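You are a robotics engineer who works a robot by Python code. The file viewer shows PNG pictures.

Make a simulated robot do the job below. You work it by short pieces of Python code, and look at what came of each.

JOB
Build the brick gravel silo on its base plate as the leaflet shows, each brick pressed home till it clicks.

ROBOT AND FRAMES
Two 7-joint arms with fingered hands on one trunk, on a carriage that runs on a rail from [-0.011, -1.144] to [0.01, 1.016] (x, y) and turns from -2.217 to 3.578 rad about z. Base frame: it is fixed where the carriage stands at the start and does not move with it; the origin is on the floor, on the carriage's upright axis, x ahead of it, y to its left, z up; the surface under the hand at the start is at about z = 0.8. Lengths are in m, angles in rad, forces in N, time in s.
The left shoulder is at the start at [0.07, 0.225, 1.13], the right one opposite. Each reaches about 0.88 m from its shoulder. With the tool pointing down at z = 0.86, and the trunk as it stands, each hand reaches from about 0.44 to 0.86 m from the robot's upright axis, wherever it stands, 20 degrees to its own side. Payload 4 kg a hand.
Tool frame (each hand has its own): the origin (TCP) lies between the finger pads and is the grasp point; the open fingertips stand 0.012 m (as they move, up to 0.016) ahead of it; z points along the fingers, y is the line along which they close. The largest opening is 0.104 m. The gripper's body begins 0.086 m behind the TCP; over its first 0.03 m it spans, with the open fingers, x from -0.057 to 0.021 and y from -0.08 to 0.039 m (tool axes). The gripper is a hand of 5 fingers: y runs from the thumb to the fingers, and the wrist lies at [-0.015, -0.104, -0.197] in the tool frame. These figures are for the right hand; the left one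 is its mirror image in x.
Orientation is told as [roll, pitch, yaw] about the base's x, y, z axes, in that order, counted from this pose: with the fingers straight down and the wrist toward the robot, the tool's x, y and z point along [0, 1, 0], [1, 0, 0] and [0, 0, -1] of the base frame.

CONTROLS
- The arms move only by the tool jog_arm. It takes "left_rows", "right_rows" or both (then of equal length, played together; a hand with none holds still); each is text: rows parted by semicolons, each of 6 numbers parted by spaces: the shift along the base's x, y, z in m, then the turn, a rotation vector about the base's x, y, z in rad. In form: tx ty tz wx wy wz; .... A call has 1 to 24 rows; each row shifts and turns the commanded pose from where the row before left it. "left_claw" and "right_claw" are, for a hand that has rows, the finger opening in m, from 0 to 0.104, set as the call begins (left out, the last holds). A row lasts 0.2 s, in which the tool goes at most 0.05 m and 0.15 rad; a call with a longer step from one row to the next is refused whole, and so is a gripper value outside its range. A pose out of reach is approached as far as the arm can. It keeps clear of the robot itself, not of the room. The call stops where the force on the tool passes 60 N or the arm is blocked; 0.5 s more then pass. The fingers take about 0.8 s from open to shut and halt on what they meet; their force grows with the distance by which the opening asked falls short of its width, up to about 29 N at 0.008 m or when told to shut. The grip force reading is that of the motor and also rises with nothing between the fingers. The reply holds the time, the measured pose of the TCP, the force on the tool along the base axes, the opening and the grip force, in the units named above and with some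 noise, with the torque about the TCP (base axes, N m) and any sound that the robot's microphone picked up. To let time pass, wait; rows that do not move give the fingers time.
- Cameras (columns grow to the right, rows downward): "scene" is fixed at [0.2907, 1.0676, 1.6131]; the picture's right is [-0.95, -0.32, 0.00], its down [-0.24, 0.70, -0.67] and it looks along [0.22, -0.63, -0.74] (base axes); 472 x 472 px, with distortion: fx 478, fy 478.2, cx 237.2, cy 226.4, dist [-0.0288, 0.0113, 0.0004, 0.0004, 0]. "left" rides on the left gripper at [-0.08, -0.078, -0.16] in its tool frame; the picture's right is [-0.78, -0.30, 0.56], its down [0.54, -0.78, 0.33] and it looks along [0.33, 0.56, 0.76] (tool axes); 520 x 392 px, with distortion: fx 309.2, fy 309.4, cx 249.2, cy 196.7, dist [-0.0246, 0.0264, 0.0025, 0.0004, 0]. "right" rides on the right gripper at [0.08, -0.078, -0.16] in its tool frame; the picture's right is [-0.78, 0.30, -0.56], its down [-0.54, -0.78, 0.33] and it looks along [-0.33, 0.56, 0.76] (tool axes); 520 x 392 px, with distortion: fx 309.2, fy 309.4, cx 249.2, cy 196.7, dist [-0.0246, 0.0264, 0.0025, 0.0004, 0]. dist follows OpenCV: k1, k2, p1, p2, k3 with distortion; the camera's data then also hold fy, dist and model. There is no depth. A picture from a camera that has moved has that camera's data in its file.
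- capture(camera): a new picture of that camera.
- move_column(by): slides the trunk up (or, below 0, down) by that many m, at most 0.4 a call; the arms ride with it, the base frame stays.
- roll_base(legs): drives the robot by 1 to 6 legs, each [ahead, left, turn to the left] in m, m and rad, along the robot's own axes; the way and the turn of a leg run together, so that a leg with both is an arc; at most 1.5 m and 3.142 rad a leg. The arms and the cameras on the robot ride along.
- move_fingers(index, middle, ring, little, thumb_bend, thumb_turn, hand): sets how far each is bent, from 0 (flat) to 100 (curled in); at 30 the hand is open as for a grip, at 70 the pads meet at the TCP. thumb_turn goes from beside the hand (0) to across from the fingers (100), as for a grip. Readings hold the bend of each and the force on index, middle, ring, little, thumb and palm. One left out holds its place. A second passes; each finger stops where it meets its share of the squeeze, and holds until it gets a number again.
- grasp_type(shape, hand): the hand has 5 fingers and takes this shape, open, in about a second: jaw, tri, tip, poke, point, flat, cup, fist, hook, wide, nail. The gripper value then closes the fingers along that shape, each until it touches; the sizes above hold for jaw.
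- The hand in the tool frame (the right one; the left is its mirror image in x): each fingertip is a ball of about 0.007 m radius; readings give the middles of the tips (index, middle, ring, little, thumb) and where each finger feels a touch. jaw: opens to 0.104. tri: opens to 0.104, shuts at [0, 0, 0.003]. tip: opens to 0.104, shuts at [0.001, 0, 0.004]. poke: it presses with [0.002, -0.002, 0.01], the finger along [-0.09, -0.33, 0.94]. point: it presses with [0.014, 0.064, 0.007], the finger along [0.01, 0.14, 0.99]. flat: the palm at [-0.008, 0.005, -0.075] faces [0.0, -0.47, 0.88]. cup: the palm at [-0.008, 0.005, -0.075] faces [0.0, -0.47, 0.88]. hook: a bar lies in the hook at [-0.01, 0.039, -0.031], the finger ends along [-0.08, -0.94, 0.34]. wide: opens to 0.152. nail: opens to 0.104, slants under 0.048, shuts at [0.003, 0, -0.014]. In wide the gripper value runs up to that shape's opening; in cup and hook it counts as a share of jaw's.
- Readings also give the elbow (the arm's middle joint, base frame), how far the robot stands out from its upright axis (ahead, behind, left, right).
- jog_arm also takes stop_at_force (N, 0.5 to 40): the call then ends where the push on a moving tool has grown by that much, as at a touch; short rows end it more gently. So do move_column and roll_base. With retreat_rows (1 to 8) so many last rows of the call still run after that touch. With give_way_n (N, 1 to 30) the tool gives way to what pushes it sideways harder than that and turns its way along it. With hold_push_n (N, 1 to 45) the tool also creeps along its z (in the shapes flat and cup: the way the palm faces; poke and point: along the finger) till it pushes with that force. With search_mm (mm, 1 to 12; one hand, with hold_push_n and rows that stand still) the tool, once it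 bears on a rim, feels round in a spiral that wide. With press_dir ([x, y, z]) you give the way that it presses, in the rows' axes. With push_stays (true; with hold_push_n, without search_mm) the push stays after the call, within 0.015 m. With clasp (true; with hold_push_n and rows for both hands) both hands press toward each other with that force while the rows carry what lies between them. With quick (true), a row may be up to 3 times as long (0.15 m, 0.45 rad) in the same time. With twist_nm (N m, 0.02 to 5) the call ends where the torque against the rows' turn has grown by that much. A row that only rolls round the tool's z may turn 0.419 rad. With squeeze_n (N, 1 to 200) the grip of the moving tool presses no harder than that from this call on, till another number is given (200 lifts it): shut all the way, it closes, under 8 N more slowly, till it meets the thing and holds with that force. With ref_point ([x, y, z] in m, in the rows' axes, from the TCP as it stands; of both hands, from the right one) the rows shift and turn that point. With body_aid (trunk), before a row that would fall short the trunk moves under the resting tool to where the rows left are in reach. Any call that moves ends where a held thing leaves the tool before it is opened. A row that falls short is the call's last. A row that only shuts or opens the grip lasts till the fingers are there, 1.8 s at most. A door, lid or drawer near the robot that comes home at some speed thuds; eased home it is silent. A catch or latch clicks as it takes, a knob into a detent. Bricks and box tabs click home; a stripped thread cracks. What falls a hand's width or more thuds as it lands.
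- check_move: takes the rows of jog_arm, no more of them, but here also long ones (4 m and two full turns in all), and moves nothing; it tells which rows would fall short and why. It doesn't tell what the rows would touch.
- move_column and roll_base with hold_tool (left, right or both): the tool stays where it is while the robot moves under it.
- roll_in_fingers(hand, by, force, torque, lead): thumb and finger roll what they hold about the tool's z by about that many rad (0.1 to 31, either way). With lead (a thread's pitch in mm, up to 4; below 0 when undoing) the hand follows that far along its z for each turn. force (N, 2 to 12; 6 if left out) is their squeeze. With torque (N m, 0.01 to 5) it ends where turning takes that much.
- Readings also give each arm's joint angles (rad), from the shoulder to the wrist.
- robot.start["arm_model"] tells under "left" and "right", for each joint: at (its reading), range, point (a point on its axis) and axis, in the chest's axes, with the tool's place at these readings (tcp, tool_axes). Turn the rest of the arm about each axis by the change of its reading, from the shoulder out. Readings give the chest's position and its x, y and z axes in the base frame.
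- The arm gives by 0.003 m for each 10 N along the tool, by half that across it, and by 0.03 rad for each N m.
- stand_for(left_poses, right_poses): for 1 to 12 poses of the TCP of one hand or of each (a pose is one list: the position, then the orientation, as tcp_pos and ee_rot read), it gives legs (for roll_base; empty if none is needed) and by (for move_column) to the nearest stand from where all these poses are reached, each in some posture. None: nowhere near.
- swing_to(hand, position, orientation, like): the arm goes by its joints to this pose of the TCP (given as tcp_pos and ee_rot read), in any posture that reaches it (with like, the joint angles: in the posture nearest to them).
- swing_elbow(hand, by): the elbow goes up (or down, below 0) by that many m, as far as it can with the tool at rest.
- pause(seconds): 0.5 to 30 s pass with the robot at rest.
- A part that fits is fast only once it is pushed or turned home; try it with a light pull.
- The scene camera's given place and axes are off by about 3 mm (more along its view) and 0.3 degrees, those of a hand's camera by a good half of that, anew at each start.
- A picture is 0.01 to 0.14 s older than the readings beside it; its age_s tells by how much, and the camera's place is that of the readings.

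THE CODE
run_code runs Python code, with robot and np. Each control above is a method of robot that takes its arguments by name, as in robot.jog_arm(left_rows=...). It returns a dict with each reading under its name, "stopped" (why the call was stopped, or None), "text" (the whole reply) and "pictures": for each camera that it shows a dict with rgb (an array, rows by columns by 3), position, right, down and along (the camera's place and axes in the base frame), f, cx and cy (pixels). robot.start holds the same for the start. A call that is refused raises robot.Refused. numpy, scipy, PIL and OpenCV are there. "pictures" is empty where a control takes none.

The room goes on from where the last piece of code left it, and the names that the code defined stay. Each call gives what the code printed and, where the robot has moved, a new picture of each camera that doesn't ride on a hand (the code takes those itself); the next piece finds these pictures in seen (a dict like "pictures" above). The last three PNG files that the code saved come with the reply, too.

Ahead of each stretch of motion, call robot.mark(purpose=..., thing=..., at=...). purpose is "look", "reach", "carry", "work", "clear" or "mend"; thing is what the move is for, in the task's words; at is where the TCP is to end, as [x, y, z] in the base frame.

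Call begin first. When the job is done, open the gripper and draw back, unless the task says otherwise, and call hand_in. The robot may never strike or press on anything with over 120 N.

Request:
begin()

```text
The code runs in /workdir/runs/start0.
clock: 0.0
left_tcp_pos: [0.3593, 0.464, 1.0402]
left_ee_rot: [-0.002, 0.0, 0.0]
left_wrist_force: [0.8, 0.8, 0.2]
left_moment: [0.01, -0.02, 0.01]
left_finger_gap: 0.1038
left_grasp_force: 0.1
left_shape: jaw
left_bend: [30.0, 30.0, 30.0, 30.0, 30.0, 97.0]
left_finger forces: [0.1, 0.0, 0.0, 0.0, 0.0, 0.1]
left_fingertips: [[-0.0057, 0.0584, 0.0029], [0.0108, 0.0583, 0.0041], [0.0275, 0.0596, -0.0003], [0.0435, 0.0568, -0.0191], [-0.0002, -0.0591, 0.002]]
left_joint angles: [-0.546, 1.182, 1.208, 2.21, 1.452, -1.648, 0.272]
left_elbow: [0.0169, 0.5447, 1.0312]
right_tcp_pos: [0.4986, 0.0729, 1.0817]
right_ee_rot: [0.001, -0.001, 0.0]
right_wrist_force: [-0.1, 0.3, 0.8]
right_moment: [0.03, 0.0, -0.02]
right_finger_gap: 0.1036
right_grasp_force: 0.1
right_shape: jaw
right_bend: [30.0, 30.0, 30.0, 30.0, 30.0, 97.0]
right_finger forces: [0.0, 0.0, 0.0, 0.1, 0.0, 0.0]
right_fingertips: [[0.0056, 0.0582, 0.0027], [-0.0108, 0.0595, 0.0049], [-0.0276, 0.0588, 0.0003], [-0.0431, 0.0581, -0.0186], [-0.0003, -0.0591, 0.0021]]
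right_joint angles: [1.937, 0.166, -1.501, 1.745, -1.838, 1.639, -1.581]
right_elbow: [0.385, -0.2599, 1.2533]
trunk travel left (down, up): [-0.625, 0.315]
robot x, y, heading: [0.0013, 0.0001, 0.005]
stands out: [0.574, 0.228, 1.238, 1.365]
chest position: [-0.0006, 0.0002, 1.1301]
chest axes: [[1.0, 0.0, 0.0], [0.0, 1.0, 0.0], [0.0, 0.0, 1.0]]
at 0 s; pictures: scene
```

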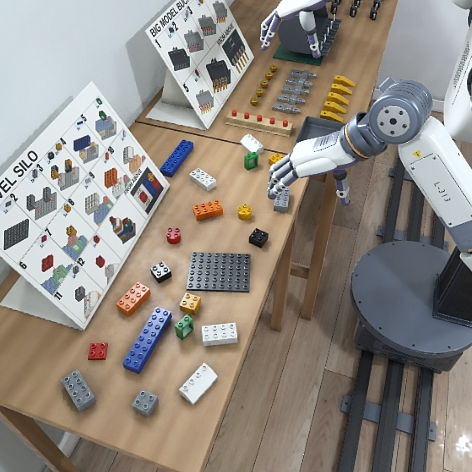

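```python
from PIL import Image
import cv2
print(robot.start.keys())
print(robot.start['text'] if 'text' in robot.start else '')
print(robot.start['arm_model'])
pics={}
for c in ['scene','left','right']:
    r=robot.capture(camera=c)
    p=r['pictures'][c]; pics[c]=p
    print(c,{k:v for k,v in p.items() if k!='rgb'})
    im=Image.fromarray(p['rgb']); im.resize((im.width*2,im.height*2),Image.LANCZOS).save(f'{c}0.png')
```

```text
dict_keys(['stopped', 'text', 'clock', 'left_tcp_pos', 'left_ee_rot', 'left_wrist_force', 'left_moment', 'left_finger_gap', 'left_grasp_force', 'left_shape', 'left_bend', 'left_finger forces', 'left_fingertips', 'left_joint angles', 'left_elbow', 'right_tcp_pos', 'right_ee_rot', 'right_wrist_force', 'right_moment', 'right_finger_gap', 'right_grasp_force', 'right_shape', 'right_bend', 'right_finger forces', 'right_fingertips', 'right_joint angles', 'right_elbow', 'trunk travel left (down, up)', 'robot x, y, heading', 'stands out', 'chest position', 'chest axes', 'pictures', 'arm_model'])
clock: 0.0
left_tcp_pos: [0.3593, 0.464, 1.0402]
left_ee_rot: [-0.002, 0.0, 0.0]
left_wrist_force: [0.8, 0.8, 0.2]
left_moment: [0.01, -0.02, 0.01]
left_finger_gap: 0.1038
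left_grasp_force: 0.1
left_shape: jaw
left_bend: [30.0, 30.0, 30.0, 30.0, 30.0, 97.0]
left_finger forces: [0.1, 0.0, 0.0, 0.0, 0.0, 0.1]
left_fingertips: [[-0.0057, 0.0584, 0.0029], [0.0108, 0.0583, 0.0041], [0.0275, 0.0596, -0.0003], [0.0435, 0.0568, -0.0191], [-0.0002, -0.0591, 0.002]]
left_joint angles: [-0.546, 1.182, 1.208, 2.21, 1.452, -1.648, 0.272]
left_elbow: [0.0169, 0.5447, 1.0312]
right_tcp_pos: [0.4986, 0.0729, 1.0817]
right_ee_rot: [0.001, -0.001, 0.0]
right_wrist_force: [-0.1, 0.3, 0.8]
right_moment: [0.03, 0.0, -0.02]
right_finger_gap: 0.1036
right_grasp_force: 0.1
right_shape: jaw
right_bend: [30.0, 30.0, 30.0, 30.0, 30.0, 97.0]
right_finger forces: [0.0, 0.0, 0.0, 0.1, 0.0, 0.0]
right_fingertips: [[0.0056, 0.0582, 0.0027], [-0.0108, 0.0595, 0.0049], [-0.0276, 0.0588, 0.0003], [-0.0431, 0.0581, -0.0186], [-0.0003, -0.0591, 0.0021]]
right_joint angles: [1.937, 0.166, -1.501, 1.745, -1.838, 1.639, -1.581]
right_elbow: [0.385, -0.2599, 1.2533]
trunk travel left (down, up): [-0.625, 0.315]
robot x, y, heading: [0.0013, 0.0001, 0.005]
stands out: [0.574, 0.228, 1.238, 1.365]
chest position: [-0.0006, 0.0002, 1.1301]
chest axes: [[1.0, 0.0, 0.0], [0.0, 1.0, 0.0], [0.0, 0.0, 1.0]]
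{'left': {'at': [-0.54594, 1.18246, 1.20864, 2.21028, 1.45264, -1.64724, 0.27175], 'range': [[-1.15192, 2.96706], [-0.40143, 2.56563], [-2.56563, 2.56563], [0.03491, 2.51327], [-2.86234, 2.86234], [-2.00713, 2.00713], [-3.00197, 3.00197]], 'point': [[0.07, 0.155, 0.0], [0.07, 0.225, 0.0], [0.0499, 0.3194, -0.033], [0.0182, 0.5468, -0.0989], [0.0978, 0.5384, -0.032], [0.2547, 0.48, 0.107], [0.2878, 0.48, 0.0631]], 'axis': [[0.0, -1.0, 0.0], [0.8546, 0.0, -0.5192], [0.1966, -0.9255, 0.3236], [0.6289, -0.1342, -0.7658], [-0.7209, 0.2682, -0.639], [-0.215, -0.9631, -0.1617], [-0.6018, 0.0002, 0.7986]], 'slides': [False, False, False, False, False, False, False], 'tcp': [0.3591, 0.465, -0.0903], 'tool_axes': [[0.0007, 1.0, 0.0002], [1.0, -0.0007, 0.0], [0.0, 0.0002, -1.0]]}, 'right': {'at': [1.93784, 0.16511, -1.50116, 1.74463, -1.83818, 1.63869, -1.58144], 'range': [[-1.15192, 2.96706], [-0.40143, 2.56563], [-2.56563, 2.56563], [0.03491, 2.51327], [-2.86234, 2.86234], [-2.00713, 2.00713], [-3.00197, 3.00197]], 'point': [[0.07, -0.155, 0.0], [0.07, -0.225, 0.0], [0.1639, -0.2418, 0.0361], [0.3856, -0.2612, 0.1228], [0.4008, -0.1589, 0.1365], [0.3936, 0.0582, 0.1497], [0.4267, 0.0582, 0.1058]], 'axis': [[0.0, -1.0, 0.0], [0.3589, 0.0, -0.9334], [0.9207, -0.1644, 0.354], [-0.3687, -0.0686, 0.927], [-0.033, 0.9976, 0.0608], [-0.7986, 0.0103, -0.6018], [0.6019, 0.0005, -0.7986]], 'slides': [False, False, False, False, False, False, False], 'tcp': [0.498, 0.0733, -0.0476], 'tool_axes': [[-0.0007, 1.0, 0.0001], [1.0, 0.0007, 0.0], [0.0, 0.0001, -1.0]]}}
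scene {'position': array([0.2907, 1.0676, 1.6131]), 'right': array([-0.9466, -0.3223,  0.    ]), 'down': array([-0.2394,  0.7033, -0.6694]), 'along': array([ 0.2157, -0.6337, -0.7429]), 'f': 478.0, 'cx': 237.2, 'cy': 226.4, 'fy': 478.2, 'dist': array([-0.0288,  0.0113,  0.0004,  0.0004,  0.    ]), 'model': 'radial', 'age_s': 0.101}
left {'position': array([0.2822, 0.3834, 1.1995]), 'right': array([-0.2967, -0.7754, -0.5574]), 'down': array([-0.7757,  0.5362, -0.333 ]), 'along': array([ 0.5571,  0.3336, -0.7605]), 'f': 309.2, 'cx': 249.2, 'cy': 196.7, 'fy': 309.4, 'dist': array([-0.0246,  0.0264,  0.0025,  0.0004,  0.    ]), 'model': 'radial', 'age_s': 0.016}
right {'position': array([0.4196, 0.1538, 1.2446]), 'right': array([ 0.2961, -0.7758,  0.5573]), 'down': array([-0.7765, -0.5352, -0.3325]), 'along': array([ 0.5562, -0.3343, -0.7608]), 'f': 309.2, 'cx': 249.2, 'cy': 196.7, 'fy': 309.4, 'dist': array([-0.0246,  0.0264,  0.0025,  0.0004,  0.    ]), 'model': 'radial', 'age_s': 0.043}
at 0 s; pictures: scene0.png, left0.png, right0.png
```

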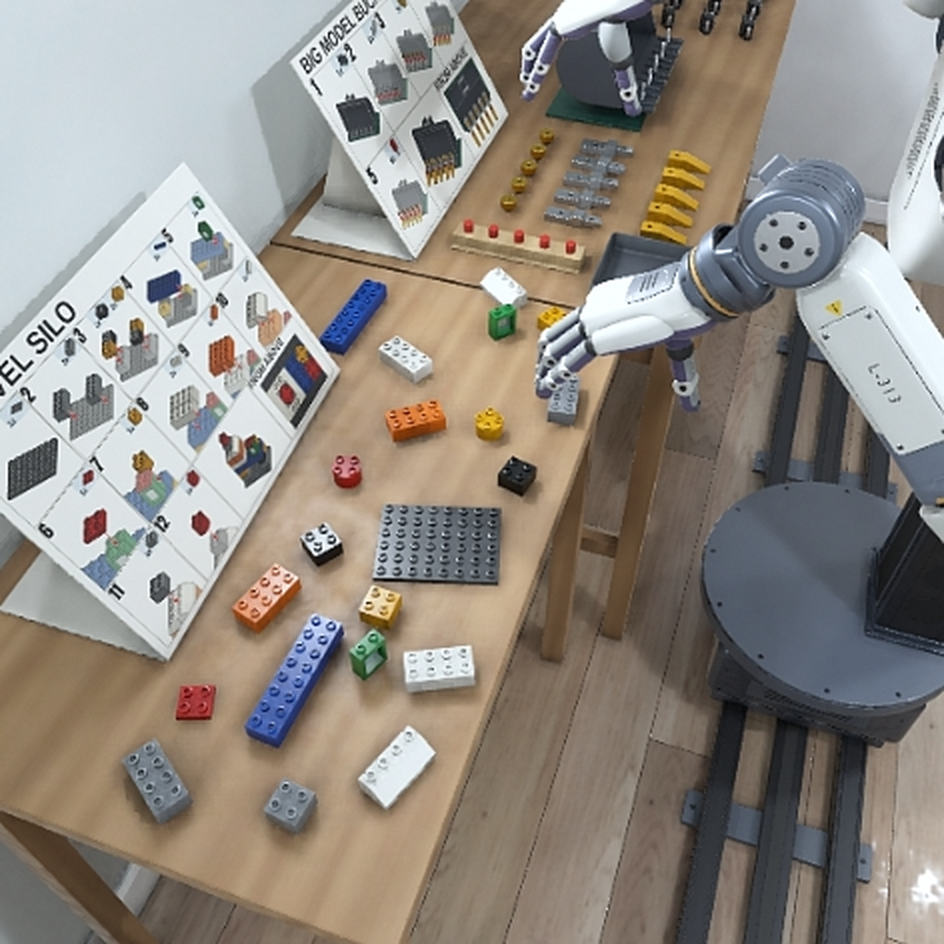

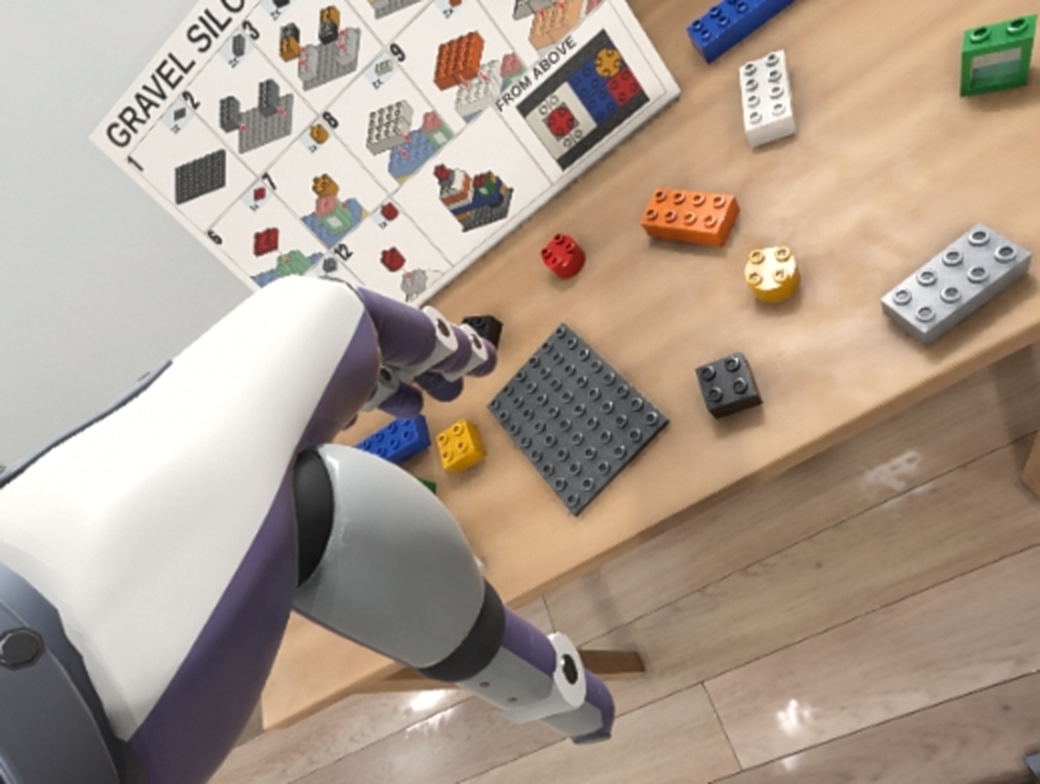

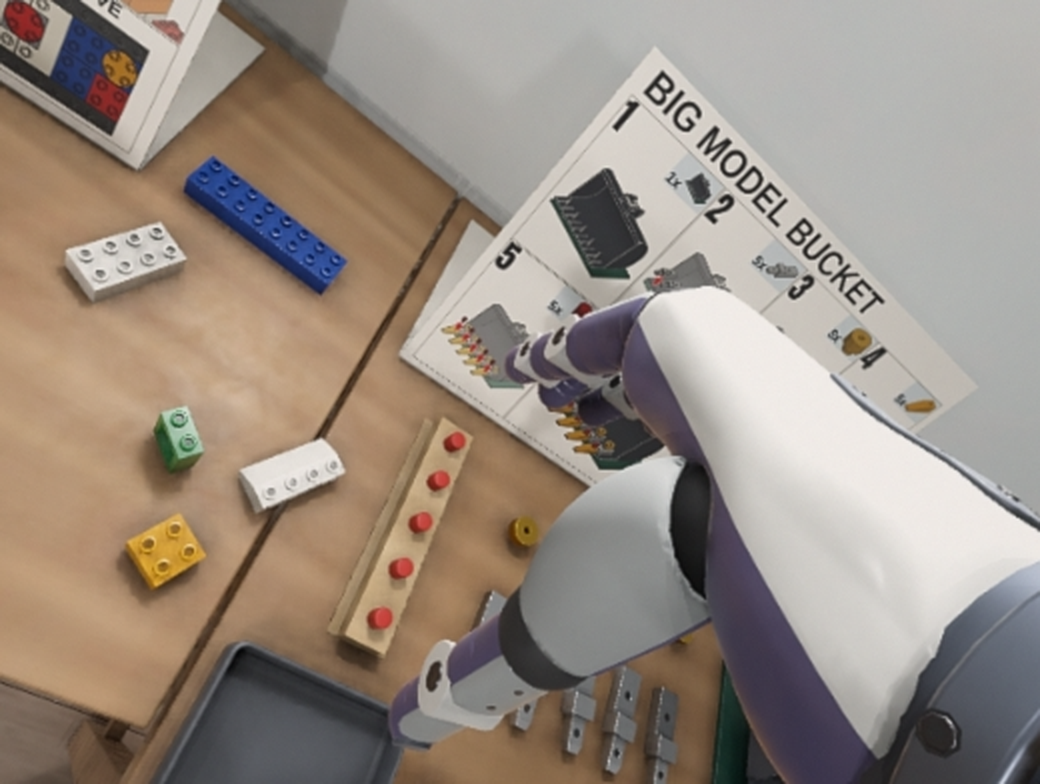

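```python
from scipy.spatial.transform import Rotation as Rot
def K_of(p): return np.array([[p['f'],0,p['cx']],[0,p['fy'],p['cy']],[0,0,1.]])
def Rc(p): 
    R=np.array([p['right'],p['down'],p['along']],float)
    U,S,V=np.linalg.svd(R); return U@V
def proj(p,X):
    X=np.asarray(X,float); sh=X.shape[:-1]
    Xc=(X.reshape(-1,3)-p['position'])@Rc(p).T
    z=np.maximum(Xc[:,2],1e-6)
    x=Xc[:,0]/z;y=Xc[:,1]/z
    k1,k2,p1,p2,k3=p['dist']; r2=x*x+y*y
    rad=1+k1*r2+k2*r2**2+k3*r2**3
    xd=x*rad+2*p1*x*y+p2*(r2+2*x*x); yd=y*rad+p1*(r2+2*y*y)+2*p2*x*y
    return np.stack([p['f']*xd+p['cx'],p['fy']*yd+p['cy']],-1).reshape(*sh,2)
def ray(p,uv):
    uv=np.asarray(uv,float).reshape(-1,1,2)
    n=cv2.undistortPoints(uv,K_of(p),np.array(p['dist'],float)).reshape(-1,2)
    d=np.c_[n,np.ones(len(n))]@Rc(p)
    return d/np.linalg.norm(d,axis=1,keepdims=True)
def onz(p,uv,z):
    d=ray(p,uv); t=(z-p['position'][2])/d[:,2]
    return (p['position']+d*t[:,None]).squeeze()
def tri(obs):
    A=np.zeros((3,3));b=np.zeros(3)
    for p,uv in obs:
        d=ray(p,uv)[0]; M=np.eye(3)-np.outer(d,d); A+=M;b+=M@p['position']
    X=np.linalg.solve(A,b)
    return X,[np.round(proj(p,X)-uv,1) for p,uv in obs]
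def warp(p,O,ex,ey,w,h,interp=cv2.INTER_CUBIC):
    j,i=np.meshgrid(np.arange(w),np.arange(h))
    X=np.array(O)+j[...,None]*np.array(ex)+i[...,None]*np.array(ey)
    uv=proj(p,X).astype(np.float32)
    return cv2.remap(p['rgb'],uv[...,0],uv[...,1],interp)
def top(p,z,x0,x1,y0,y1,res=0.001,grid=0.05):
    # picture: up=+x, left=+y
    w=int((y1-y0)/res);h=int((x1-x0)/res)
    im=warp(p,[x1,y1,z],[0,-res,0],[-res,0,0],w,h).copy()
    if grid:
        for x in np.arange(np.ceil(x0/grid)*grid,x1,grid):
            i=int(round((x1-x)/res)); cv2.line(im,(0,i),(12,i),(255,255,0),1); cv2.putText(im,f'{x:.2f}',(14,i+4),0,0.4,(255,255,0),1)
        for y in np.arange(np.ceil(y0/grid)*grid,y1,grid):
            j=int(round((y1-y)/res)); cv2.line(im,(j,0),(j,12),(255,255,0),1); cv2.putText(im,f'{y:.2f}',(j-14,24),0,0.4,(255,255,0),1)
    return im
def save(im,n): Image.fromarray(im).save(n)
def h2(u,v): return np.array([(u+.5)/2-.5,(v+.5)/2-.5])
S,L,R_=pics['scene'],pics['left'],pics['right']
# plate corners
for a,b in [((384,504),(563,322)),((501,508),(668,421)),((499,583),(577,514)),((374,580),(487,405))]:
    print(tri([(S,h2(*a)),(L,h2(*b))]))
print('leaflet')
print(tri([(S,h2(340,372)),(L,h2(680,95)),(R_,h2(137,167))]))
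print(onz(S,h2(167,658),0.8))
save(top(S,0.815,0.3,0.9,0.0,1.0,0.0008),'a.png')
save(top(L,0.815,0.3,0.9,0.0,1.0,0.0008),'b.png')
```

```text
(array([0.59495739, 0.48001335, 0.80439793]), [array([0.1, 0.1]), array([-0. , -0.1])])
(array([0.47184311, 0.44480417, 0.8043679 ]), [array([0.5, 0.4]), array([-0.3, -0.9])])
(array([0.44638953, 0.53481742, 0.80035908]), [array([-0.1, -0.1]), array([0.1, 0.2])])
(array([0.56956979, 0.57226534, 0.80118291]), [array([-0.6, -0.6]), array([0.3, 0.9])])
leaflet
(array([0.72726407, 0.30136214, 0.800708  ]), [array([0.3, 0.4]), array([-0.4, -0.6]), array([0.3, 0.1])])
[0.72213131 0.72069548 0.8       ]
at 0 s; pictures: a.png, b.png
```

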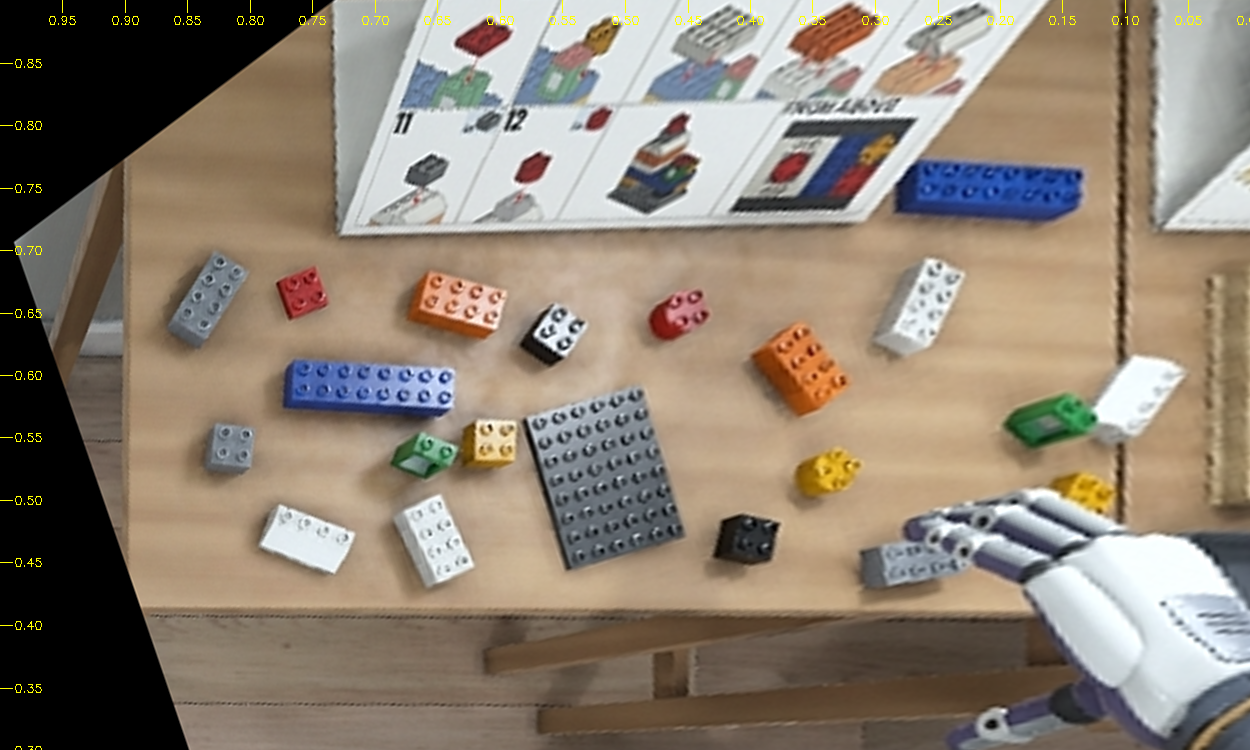

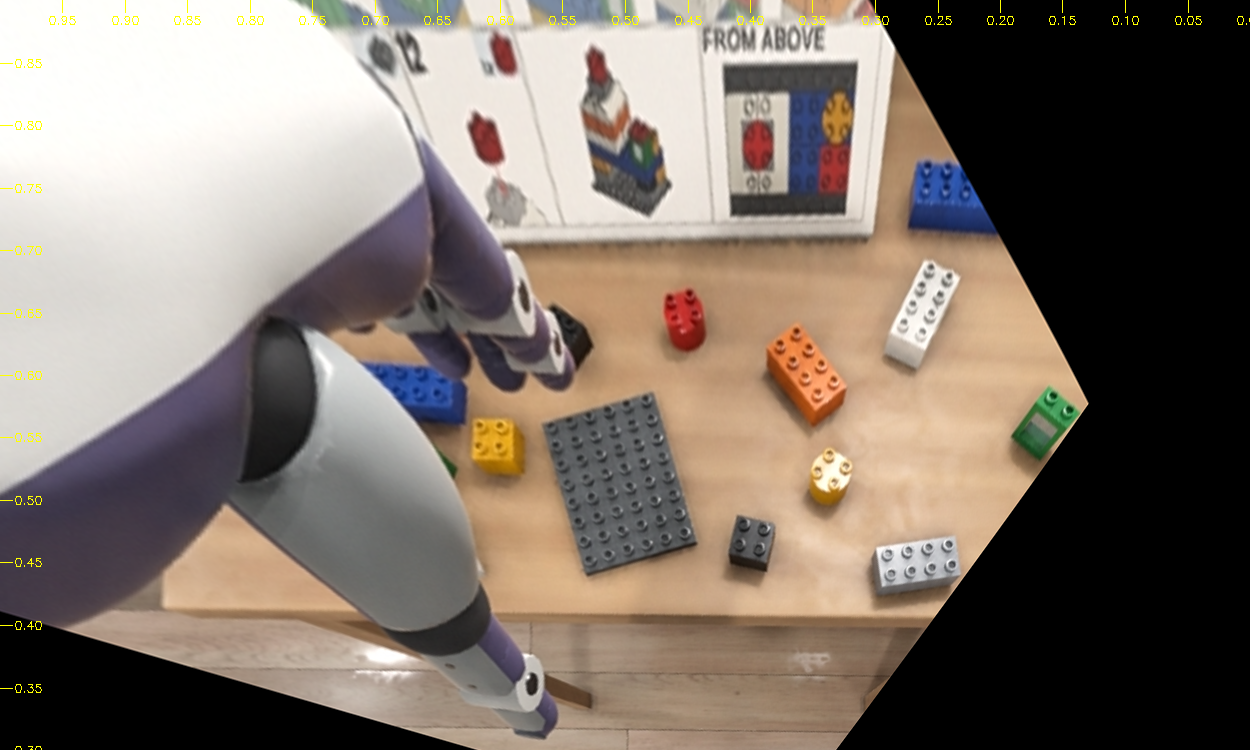

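```python
def cap(c,n=1):
    ps=[robot.capture(camera=c)['pictures'][c] for _ in range(n)]
    p=dict(ps[-1]); p['rgb']=np.mean([q['rgb'] for q in ps],0).round().astype(np.uint8)
    for k in ['position','right','down','along']: p[k]=np.mean([q[k] for q in ps],0)
    return p
S=cap('scene',8);L=cap('left',8);R_=cap('right',8)
S0,L0,R0=S,L,R_
BR=np.array([0.727,0.301,0.801]);BL=np.array([0.722,0.721,0.801])
def ony(p,uv,P0,n):
    d=ray(p,uv)[0]; t=(P0-p['position'])@n/(d@n); return p['position']+t*d
e=(BR-BL)/np.linalg.norm(BR-BL)
TR=ony(S,h2(184,162),BR,e);TL=ony(L,h2(90,136),BL,e)
print(TR,TL,np.linalg.norm(TR-BR),np.linalg.norm(TL-BL))
up=(TR-BR+TL-BL)/2; H=np.linalg.norm(up); up/=H
res=0.0003
def leaf(p,u0=0,u1=0.42,v0=0,v1=0.30,res=0.0003):
    return warp(p,BL+up*H+e*u0-up*v0,e*res,-up*res,int((u1-u0)/res),int((v1-v0)/res),cv2.INTER_LANCZOS4)
save(leaf(S),'a.png');save(leaf(L),'b.png')
```

```text
[0.88050021 0.30282738 1.06501715] [0.87016516 0.72276387 1.06442788] 0.3054025312008271 0.3022420769514502
at 0 s; pictures: a.png, b.png
```

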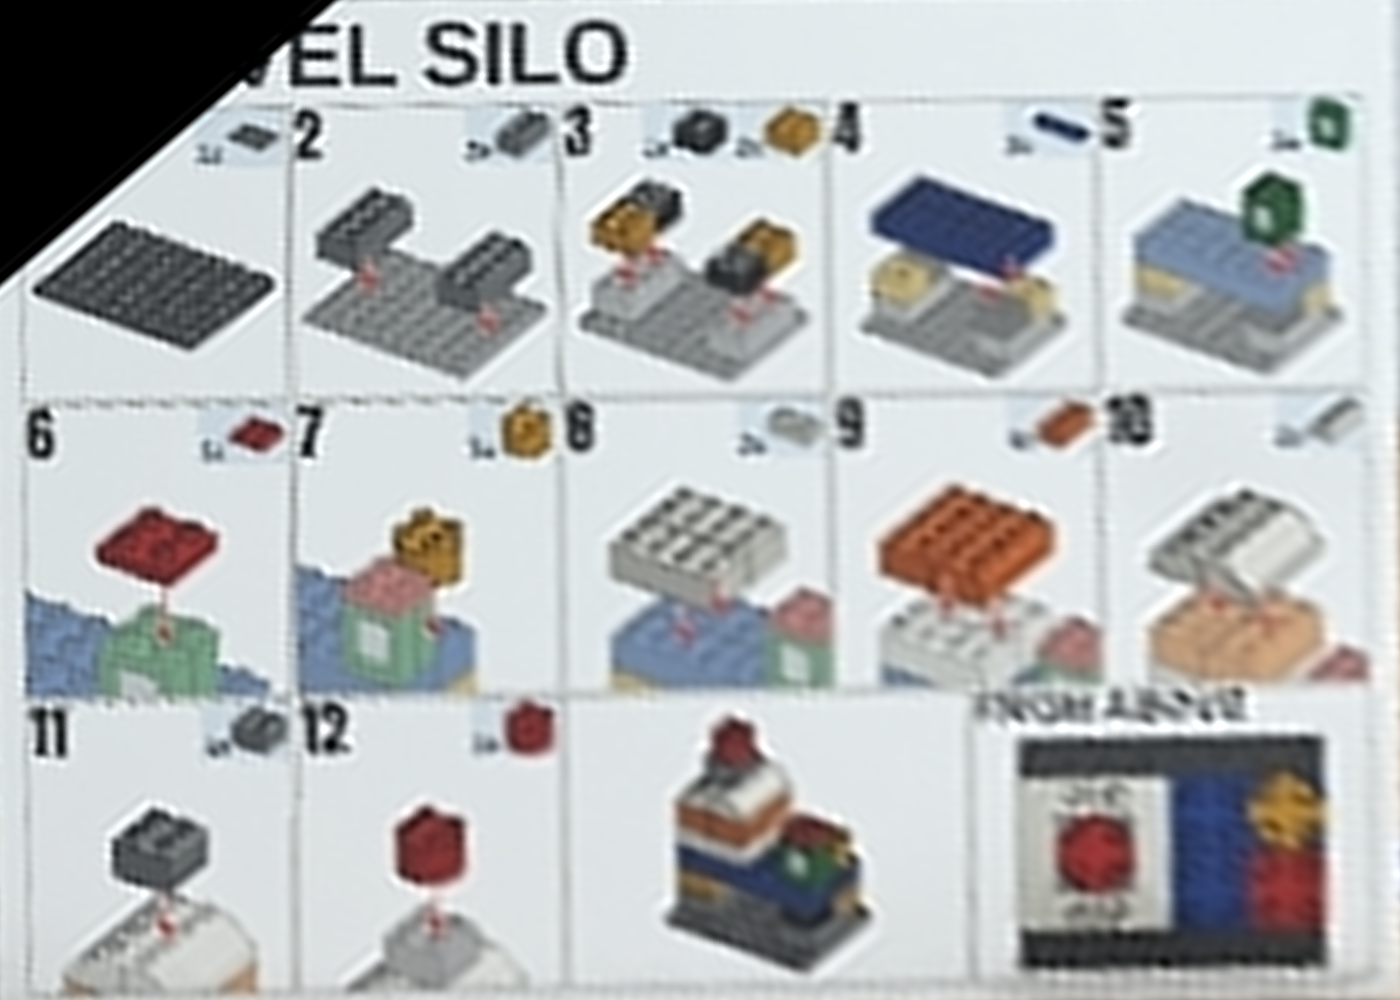

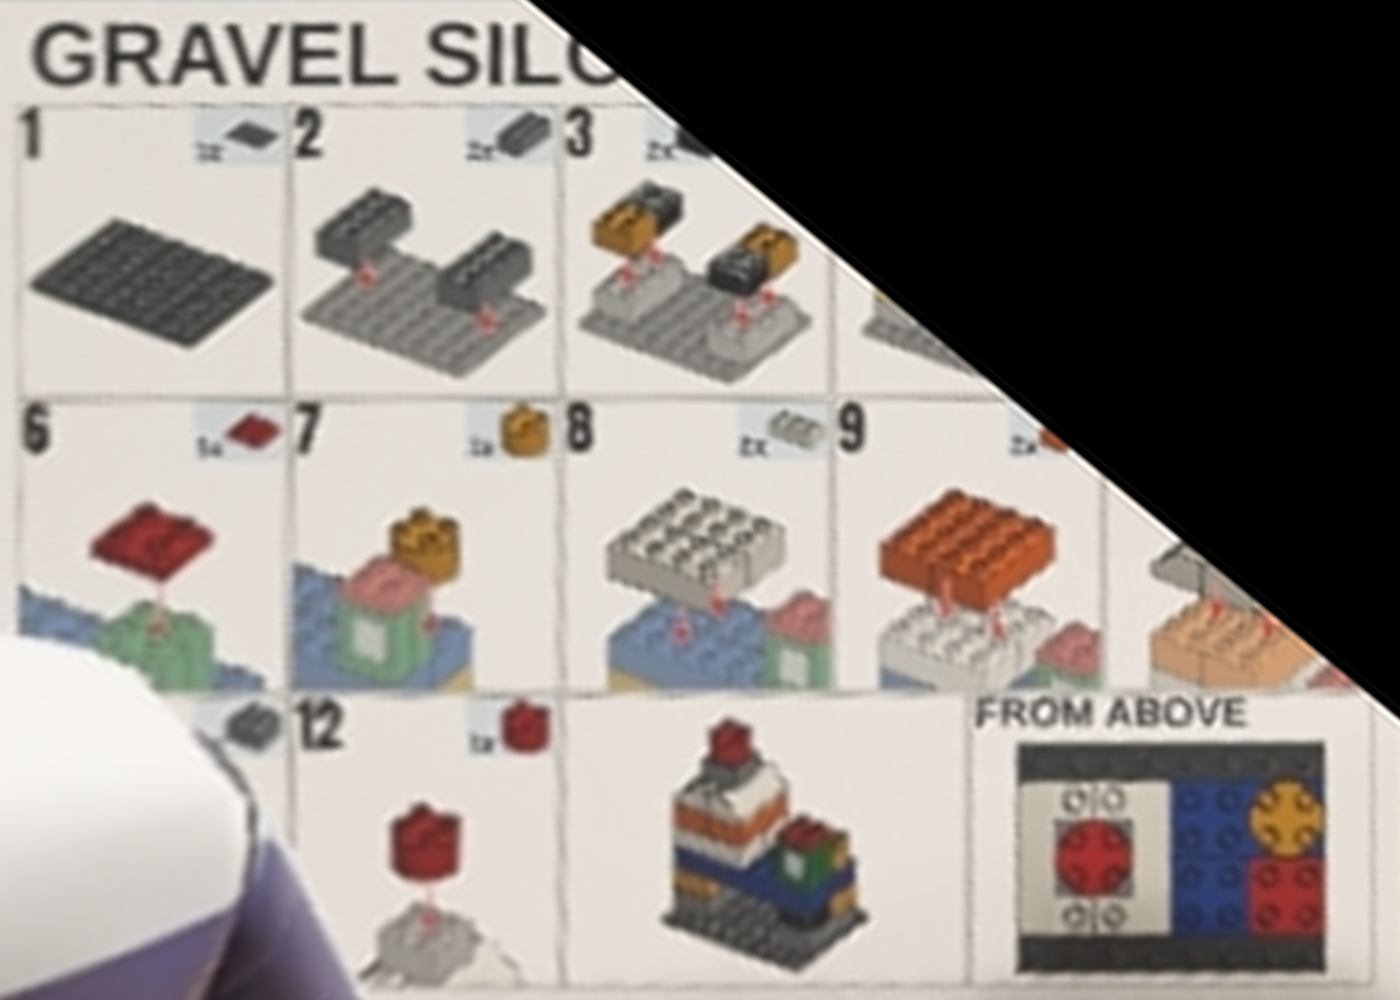

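```python
def zoom(p,u0,v0,u1,v1,s=6):
    im=p['rgb'][v0:v1,u0:u1]
    return cv2.resize(im,None,fx=s,fy=s,interpolation=cv2.INTER_CUBIC)
save(zoom(L,300,0,520,230,5),'a.png')
save(zoom(R_,20,60,200,310,5),'b.png')
save(zoom(S,50,230,270,430,6),'c.png')
```

```text
at 0 s; pictures: a.png, b.png, c.png
```

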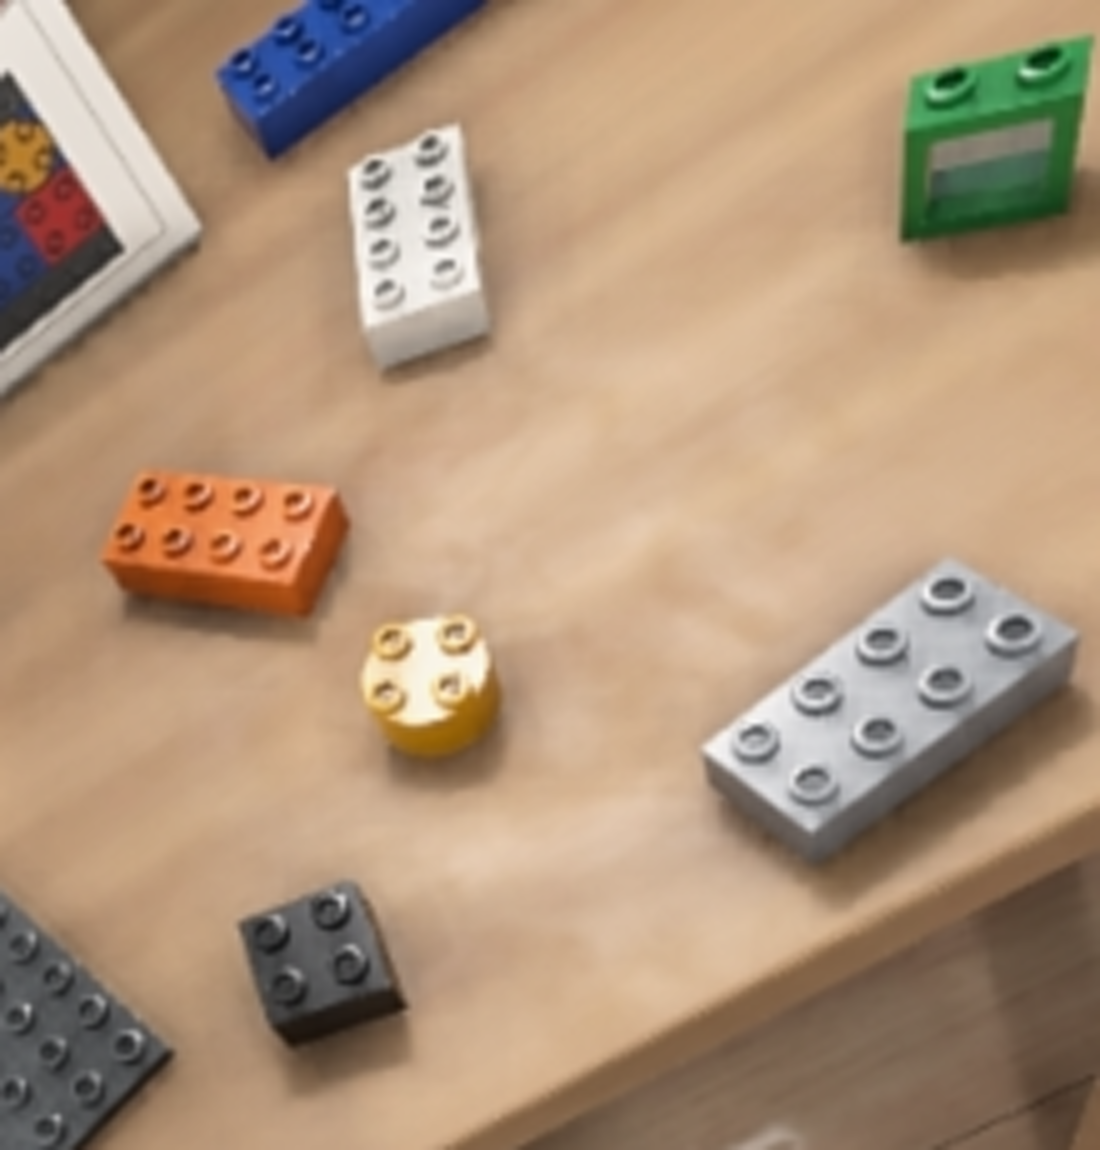

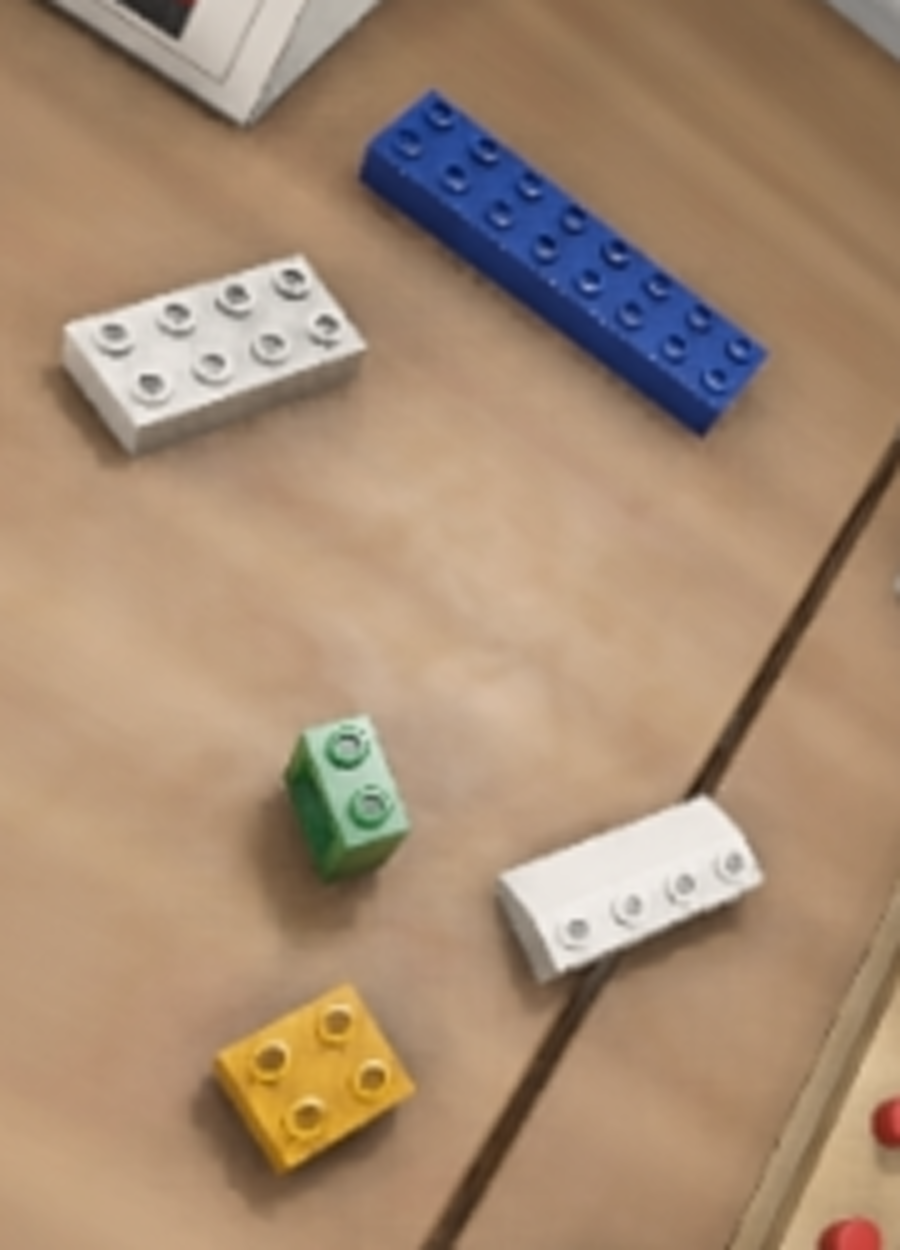

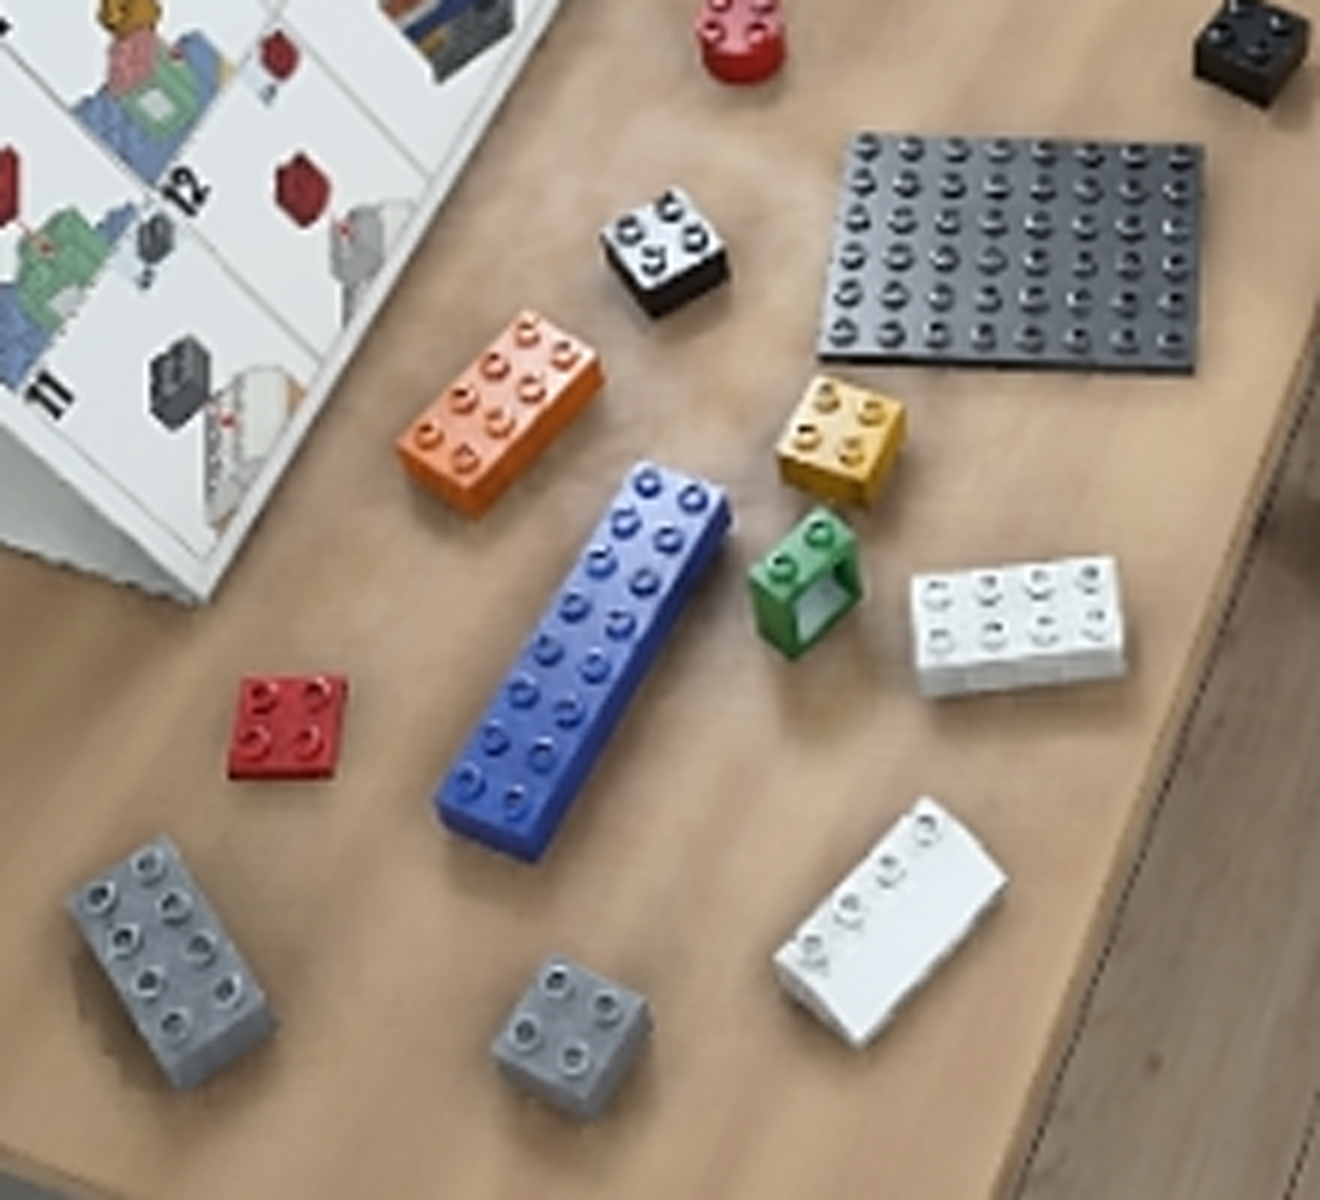

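```python
from scipy import ndimage as ndi, optimize as opt
P_=0.016; SH=0.0045; SR=0.0047; HR=0.0030; BH=0.0192
def model(kind,nx,ny,h):
    # edges: points, tangents, normals n1,n2 (visible if either faces the camera), weight
    E=[]
    def line(a,b,n1,n2,w=1):
        a=np.array(a,float);b=np.array(b,float);Lg=np.linalg.norm(b-a);n=max(2,int(Lg/0.0015))
        for t in (np.arange(n)+.5)/n: E.append(np.r_[a+t*(b-a),(b-a)/Lg,n1,n2,w])
    def circ(c,r,n,w,side=False):
        for t in np.arange(n)*2*np.pi/n:
            d=np.array([np.cos(t),np.sin(t),0]); nn=d if side else [0,0,1]
            E.append(np.r_[np.array(c)+r*d,[-d[1],d[0],0],nn,nn,w])
    a=nx*P_/2-0.0001;b=ny*P_/2-0.0001;Z=[0,0,1]
    studs=[((i-(nx-1)/2)*P_,(j-(ny-1)/2)*P_) for i in range(nx) for j in range(ny)]
    if kind=='round':
        circ([0,0,h],a,60,1);circ([0,0,0],a,60,.7,True)
    elif kind=='slope':  # studs on the +b row
        studs=[s for s in studs if s[1]>0]; hl=0.004
        line([-a,b,h],[a,b,h],Z,Z);line([-a,0,h],[a,0,h],Z,Z,.3);line([-a,b,0],[a,b,0],[0,1,0],[0,1,0],.7);line([-a,-b,0],[a,-b,0],[0,-1,0],[0,-1,0],.7)
        line([-a,-b,hl],[a,-b,hl],[0,-.7,.7],[0,-1,0],.5)
        for s in(-1,1):
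            line([s*a,0,h],[s*a,b,h],Z,Z);line([s*a,-b,0],[s*a,b,0],[s,0,0],[s,0,0],.7);line([s*a,b,0],[s*a,b,h],[s,0,0],[0,1,0]);line([s*a,0,h],[s*a,-b,hl],[s,0,0],[0,-.7,.7])
    else:
        for s in(-1,1):
            line([-a,s*b,h],[a,s*b,h],Z,Z);line([s*a,-b,h],[s*a,b,h],Z,Z)
            line([-a,s*b,0],[a,s*b,0],[0,s,0],[0,s,0],.7);line([s*a,-b,0],[s*a,b,0],[s,0,0],[s,0,0],.7)
            for t in(-1,1): line([s*a,t*b,0],[s*a,t*b,h],[s,0,0],[0,t,0])
    for x,y in studs:
        circ([x,y,h+SH],SR,16,.5);circ([x,y,h+SH],HR,12,.7)
    return np.array(E),np.array([[x,y,h+SH] for x,y in studs])
def Rz(a): return Rot.from_euler('z',a).as_matrix()
def vis_pts(p,M,R,t):
    X=M[:,:3]@R.T+t; T=M[:,3:6]@R.T; v=p['position']-X
    ok=((M[:,6:9]@R.T*v).sum(1)>0)|((M[:,9:12]@R.T*v).sum(1)>0)
    return X[ok],T[ok],M[ok,12]
def grads(p,sig):
    key=('g',sig)
    if key not in p:
        im=np.sqrt(p['rgb'].astype(np.float32)+4)
        im=cv2.resize(im,None,fx=3,fy=3,interpolation=cv2.INTER_CUBIC)
        gx=ndi.gaussian_filter(im,[sig*3,sig*3,0],order=[0,1,0])*3;gy=ndi.gaussian_filter(im,[sig*3,sig*3,0],order=[1,0,0])*3
        p[key]=np.stack([(gx*gx).sum(2),(gx*gy).sum(2),(gy*gy).sum(2)])
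    return p[key]
def escore(p,M,R,t,sig):
    X,T,w=vis_pts(p,M,R,t); uv=proj(p,X); d=proj(p,X+T*1e-4)-uv; d/=np.linalg.norm(d,axis=1,keepdims=True)+1e-12
    n=np.c_[-d[:,1],d[:,0]]; G=grads(p,sig); c=[(uv[:,1]+.5)*3-.5,(uv[:,0]+.5)*3-.5]
    a,b,cc=[ndi.map_coordinates(g,c,order=1,cval=0) for g in G]
    gn=np.maximum(a*n[:,0]**2+2*b*n[:,0]*n[:,1]+cc*n[:,1]**2,0)
    gt=np.maximum(a+cc-gn,0)
    return (w*(gn**.35-0.5*gt**.35)).sum()/w.sum()
def fit(ps,M,q0,z=0.8,freez=False,span=0.004,aspan=0.12,sigs=(1.0,0.5),ntry=6):
    def f(v,sig): return -sum(escore(p,M,Rz(q0[2]+v[2]*0.03),np.array([q0[0]+v[0]*1e-3,q0[1]+v[1]*1e-3,z+(v[3]*1e-3 if freez else 0)]),sig) for p in ps)
    n=4 if freez else 3; best=None; rs=np.random.RandomState(0)
    for k in range(ntry):
        v=np.zeros(n)
        if k: v[:3]=rs.uniform(-1,1,3)*[span*1e3,span*1e3,aspan/0.03]
        for sig in sigs:
            r=opt.minimize(f,v,args=(sig,),method='Nelder-Mead',options=dict(initial_simplex=np.vstack([v,v+np.eye(n)*sig*1.2]),xatol=.03,fatol=1e-4)); v=r.x
        if best is None or r.fun<best.fun: best=r
    v=best.x
    return np.array([q0[0]+v[0]*1e-3,q0[1]+v[1]*1e-3,q0[2]+v[2]*0.03,z+(v[3]*1e-3 if freez else 0)]),-best.fun
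def overlay(p,items,s=3,box=None,col=(255,0,255)):
    im=cv2.resize(p['rgb'],None,fx=s,fy=s,interpolation=cv2.INTER_CUBIC)
    for M,R,t in items:
        X,T,w=vis_pts(p,M,R,t)
        for u,v in proj(p,X):
            if abs(u)<2000 and abs(v)<2000: cv2.circle(im,(int(round((u+.5)*s-.5)),int(round((v+.5)*s-.5))),0 if s<4 else 1,col,-1)
    if box is not None: im=im[max(0,int(box[1]*s)):int(box[3]*s),max(0,int(box[0]*s)):int(box[2]*s)]
    return im
def zc(u,v,u0,v0,s): return np.array([(u+.5)/s-.5+u0,(v+.5)/s-.5+v0])
zS=lambda u,v: zc(u,v,50,230,6); zL=lambda u,v: zc(u,v,300,0,5); zR=lambda u,v: zc(u,v,20,60,5)
def init(p,c1,c2,a,b,h):
    # c1,c2: diagonal studs; a->b: along the long axis
    z=0.8+h+SH; c=(onz(p,c1,z)+onz(p,c2,z))/2; d=onz(p,b,z)-onz(p,a,z)
    return [c[0],c[1],np.arctan2(d[1],d[0])]
B={}
def add(n,kind,nx,ny,h,q,views): 
    M,st=model(kind,nx,ny,h); B[n]=dict(kind=kind,nx=nx,ny=ny,h=h,M=M,st=st,q=np.array(q),views=views)
def addp(n,kind,nx,ny,h,p,zf,s00,s10,s11,views): add(n,kind,nx,ny,h,init(p,zf(*s00),zf(*s11),zf(*s00),zf(*s10),h),views)
addp('plate','box',8,6,0.003,S,zS,(1181,157),(866,147),(843,331),'SL')
addp('greyL','box',4,2,BH,S,zS,(226,990),(147,866),(97,897),'S')
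addp('grey22','box',2,2,BH,S,zS,(572,1057),(524,1031),(556,981),'S')
addp('redP','box',2,2,0.0064,S,zS,(308,741),(254,741),(262,694),'S')
addp('blueL','box',8,2,BH,S,zS,(691,497),(516,801),(468,783),'S')
addp('orangeL','box',4,2,BH,S,zS,(564,353),(466,457),(428,434),'S')
addp('blackL','box',2,2,BH,S,zS,(694,236),(652,260),(628,231),'S')
addp('yellowL','box',2,2,BH,S,zS,(850,450),(805,436),(826,396),'SL')
addp('whiteL','box',4,2,BH,S,zS,(1095,621),(938,640),(936,593),'S')
add('greenL','box',2,1,2*BH,init(S,zS(819,530),zS(782,568),zS(819,530),zS(782,568),2*BH),'S')
q=init(S,zS(926,828),zS(812,947),zS(812,947),zS(926,828),BH); add('slopeL','slope',4,2,BH,[q[0]+.008*np.sin(q[2]),q[1]-.008*np.cos(q[2]),q[2]],'S')
addp('greyR','box',4,2,BH,L,zL,(1014,630),(813,781),(755,740),'L')
addp('blackR','box',2,2,BH,L,zL,(348,963),(328,908),(267,931),'SL')
addp('yround','round',2,2,BH,L,zL,(450,685),(455,633),(390,640),'SL')
addp('orangeR','box',4,2,BH,L,zL,(275,548),(127,536),(150,488),'SL')
addp('whiteR','box',4,2,BH,L,zL,(445,268),(430,146),(375,169),'SLR')
addp('blueR','box',8,2,BH,R_,zR,(715,378),(407,142),(441,112),'SR')
addp('yellowR','box',2,2,BH,R_,zR,(305,1114),(372,1076),(337,1020),'R')
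add('greenR','box',2,1,2*BH,init(R_,zR(369,803),zR(348,745),zR(369,803),zR(348,745),2*BH),'SLR')
q=init(R_,zR(577,929),zR(733,864),zR(733,864),zR(577,929),BH); add('slopeR','slope',4,2,BH,[q[0]+.008*np.sin(q[2]),q[1]-.008*np.cos(q[2]),q[2]],'SR')
add('rround','round',2,2,BH,[0.647,0.453,0.15],'SL')
V={'S':S,'L':L,'R':R_}
import time;t0=time.time()
for n,b in B.items():
    out=[]
    for v in b['views']:
        q,s=fit([V[v]],b['M'],b['q'],ntry=3,span=.002,aspan=.06); b['q'+v]=q; out.append(f'{v} {q[0]:.4f} {q[1]:.4f} {np.degrees(q[2]):.1f} ({s:.2f})')
    print(n,np.round(b['q'][:2],4),round(np.degrees(b['q'][2]),1),' | '.join(out))
print(time.time()-t0)
for v,fn,box in [('S','a.png',(50,130,310,430)),('L','b.png',(180,0,520,270)),('R','c.png',(0,60,200,310))]:
    save(overlay(V[v],[(b['M'],Rz(b['q'+v][2]),b['q'+v][[0,1,3]]) for b in B.values() if v in b['views']],4,box),fn)
```

```text
plate [0.5213 0.509 ] 16.5 S 0.5201 0.5119 16.1 (1.49) | L 0.5216 0.5089 16.2 (1.14)
greyL [0.6619 0.8334] -31.4 S 0.6623 0.8331 -32.4 (1.22)
grey22 [0.5429 0.8156] -8.1 S 0.5429 0.8154 -6.7 (1.04)
redP [0.67   0.7543] 19.0 S 0.6707 0.7538 20.7 (1.56)
blueL [0.5907 0.7046] 87.2 S 0.5915 0.7038 86.7 (1.55)
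orangeL [0.6569 0.6334] 75.7 S 0.6581 0.6324 75.2 (1.65)
blackL [0.6335 0.5563] 56.3 S 0.6343 0.5548 54.3 (2.42)
yellowL [0.5463 0.6077] -0.8 S 0.5467 0.6063 -1.5 (1.75) | L 0.5458 0.6037 -1.7 (1.17)
whiteL [0.4682 0.6524] 26.6 S 0.4687 0.6511 27.2 (1.52)
greenL [0.5333 0.665 ] 71.0 S 0.5332 0.6643 74.8 (1.58)
slopeL [0.469  0.7545] -111.6 S 0.4699 0.7532 -110.4 (1.76)
greyR [0.4489 0.2672] 98.6 L 0.4496 0.2668 98.5 (1.42)
blackR [0.4671 0.3988] -12.0 S 0.4694 0.3990 -12.2 (2.05) | L 0.4676 0.3988 -12.7 (1.48)
yround [0.5201 0.336 ] -35.5 S 0.5229 0.3359 -34.6 (1.34) | L 0.5203 0.3361 -35.9 (1.28)
orangeR [0.6025 0.3548] 39.6 S 0.6067 0.3559 38.3 (1.46) | L 0.6036 0.3552 37.6 (1.36)
whiteR [0.6512 0.2619] -25.8 S 0.6569 0.2613 -25.5 (1.16) | L 0.6525 0.2620 -25.6 (1.43) | R 0.6509 0.2602 -25.8 (1.55)
blueR [0.7423 0.2042] 86.3 S 0.7501 0.2050 86.6 (1.40) | R 0.7434 0.2042 86.2 (1.40)
yellowR [0.4954 0.1356] -31.1 R 0.4950 0.1350 -29.5 (1.32)
greenR [0.5554 0.1664] 49.2 S 0.5616 0.1659 50.5 (1.66) | L 0.5567 0.1680 49.3 (1.80) | R 0.5553 0.1660 49.1 (1.33)
slopeR [0.5772 0.0915] 142.5 S 0.5842 0.0879 142.4 (1.24) | R 0.5777 0.0912 143.1 (1.73)
rround [0.647 0.453] 8.6 S 0.6502 0.4537 16.3 (1.67) | L 0.6475 0.4533 13.9 (1.33)
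12.52687692642212
at 0 s; pictures: a.png, b.png, c.png
```

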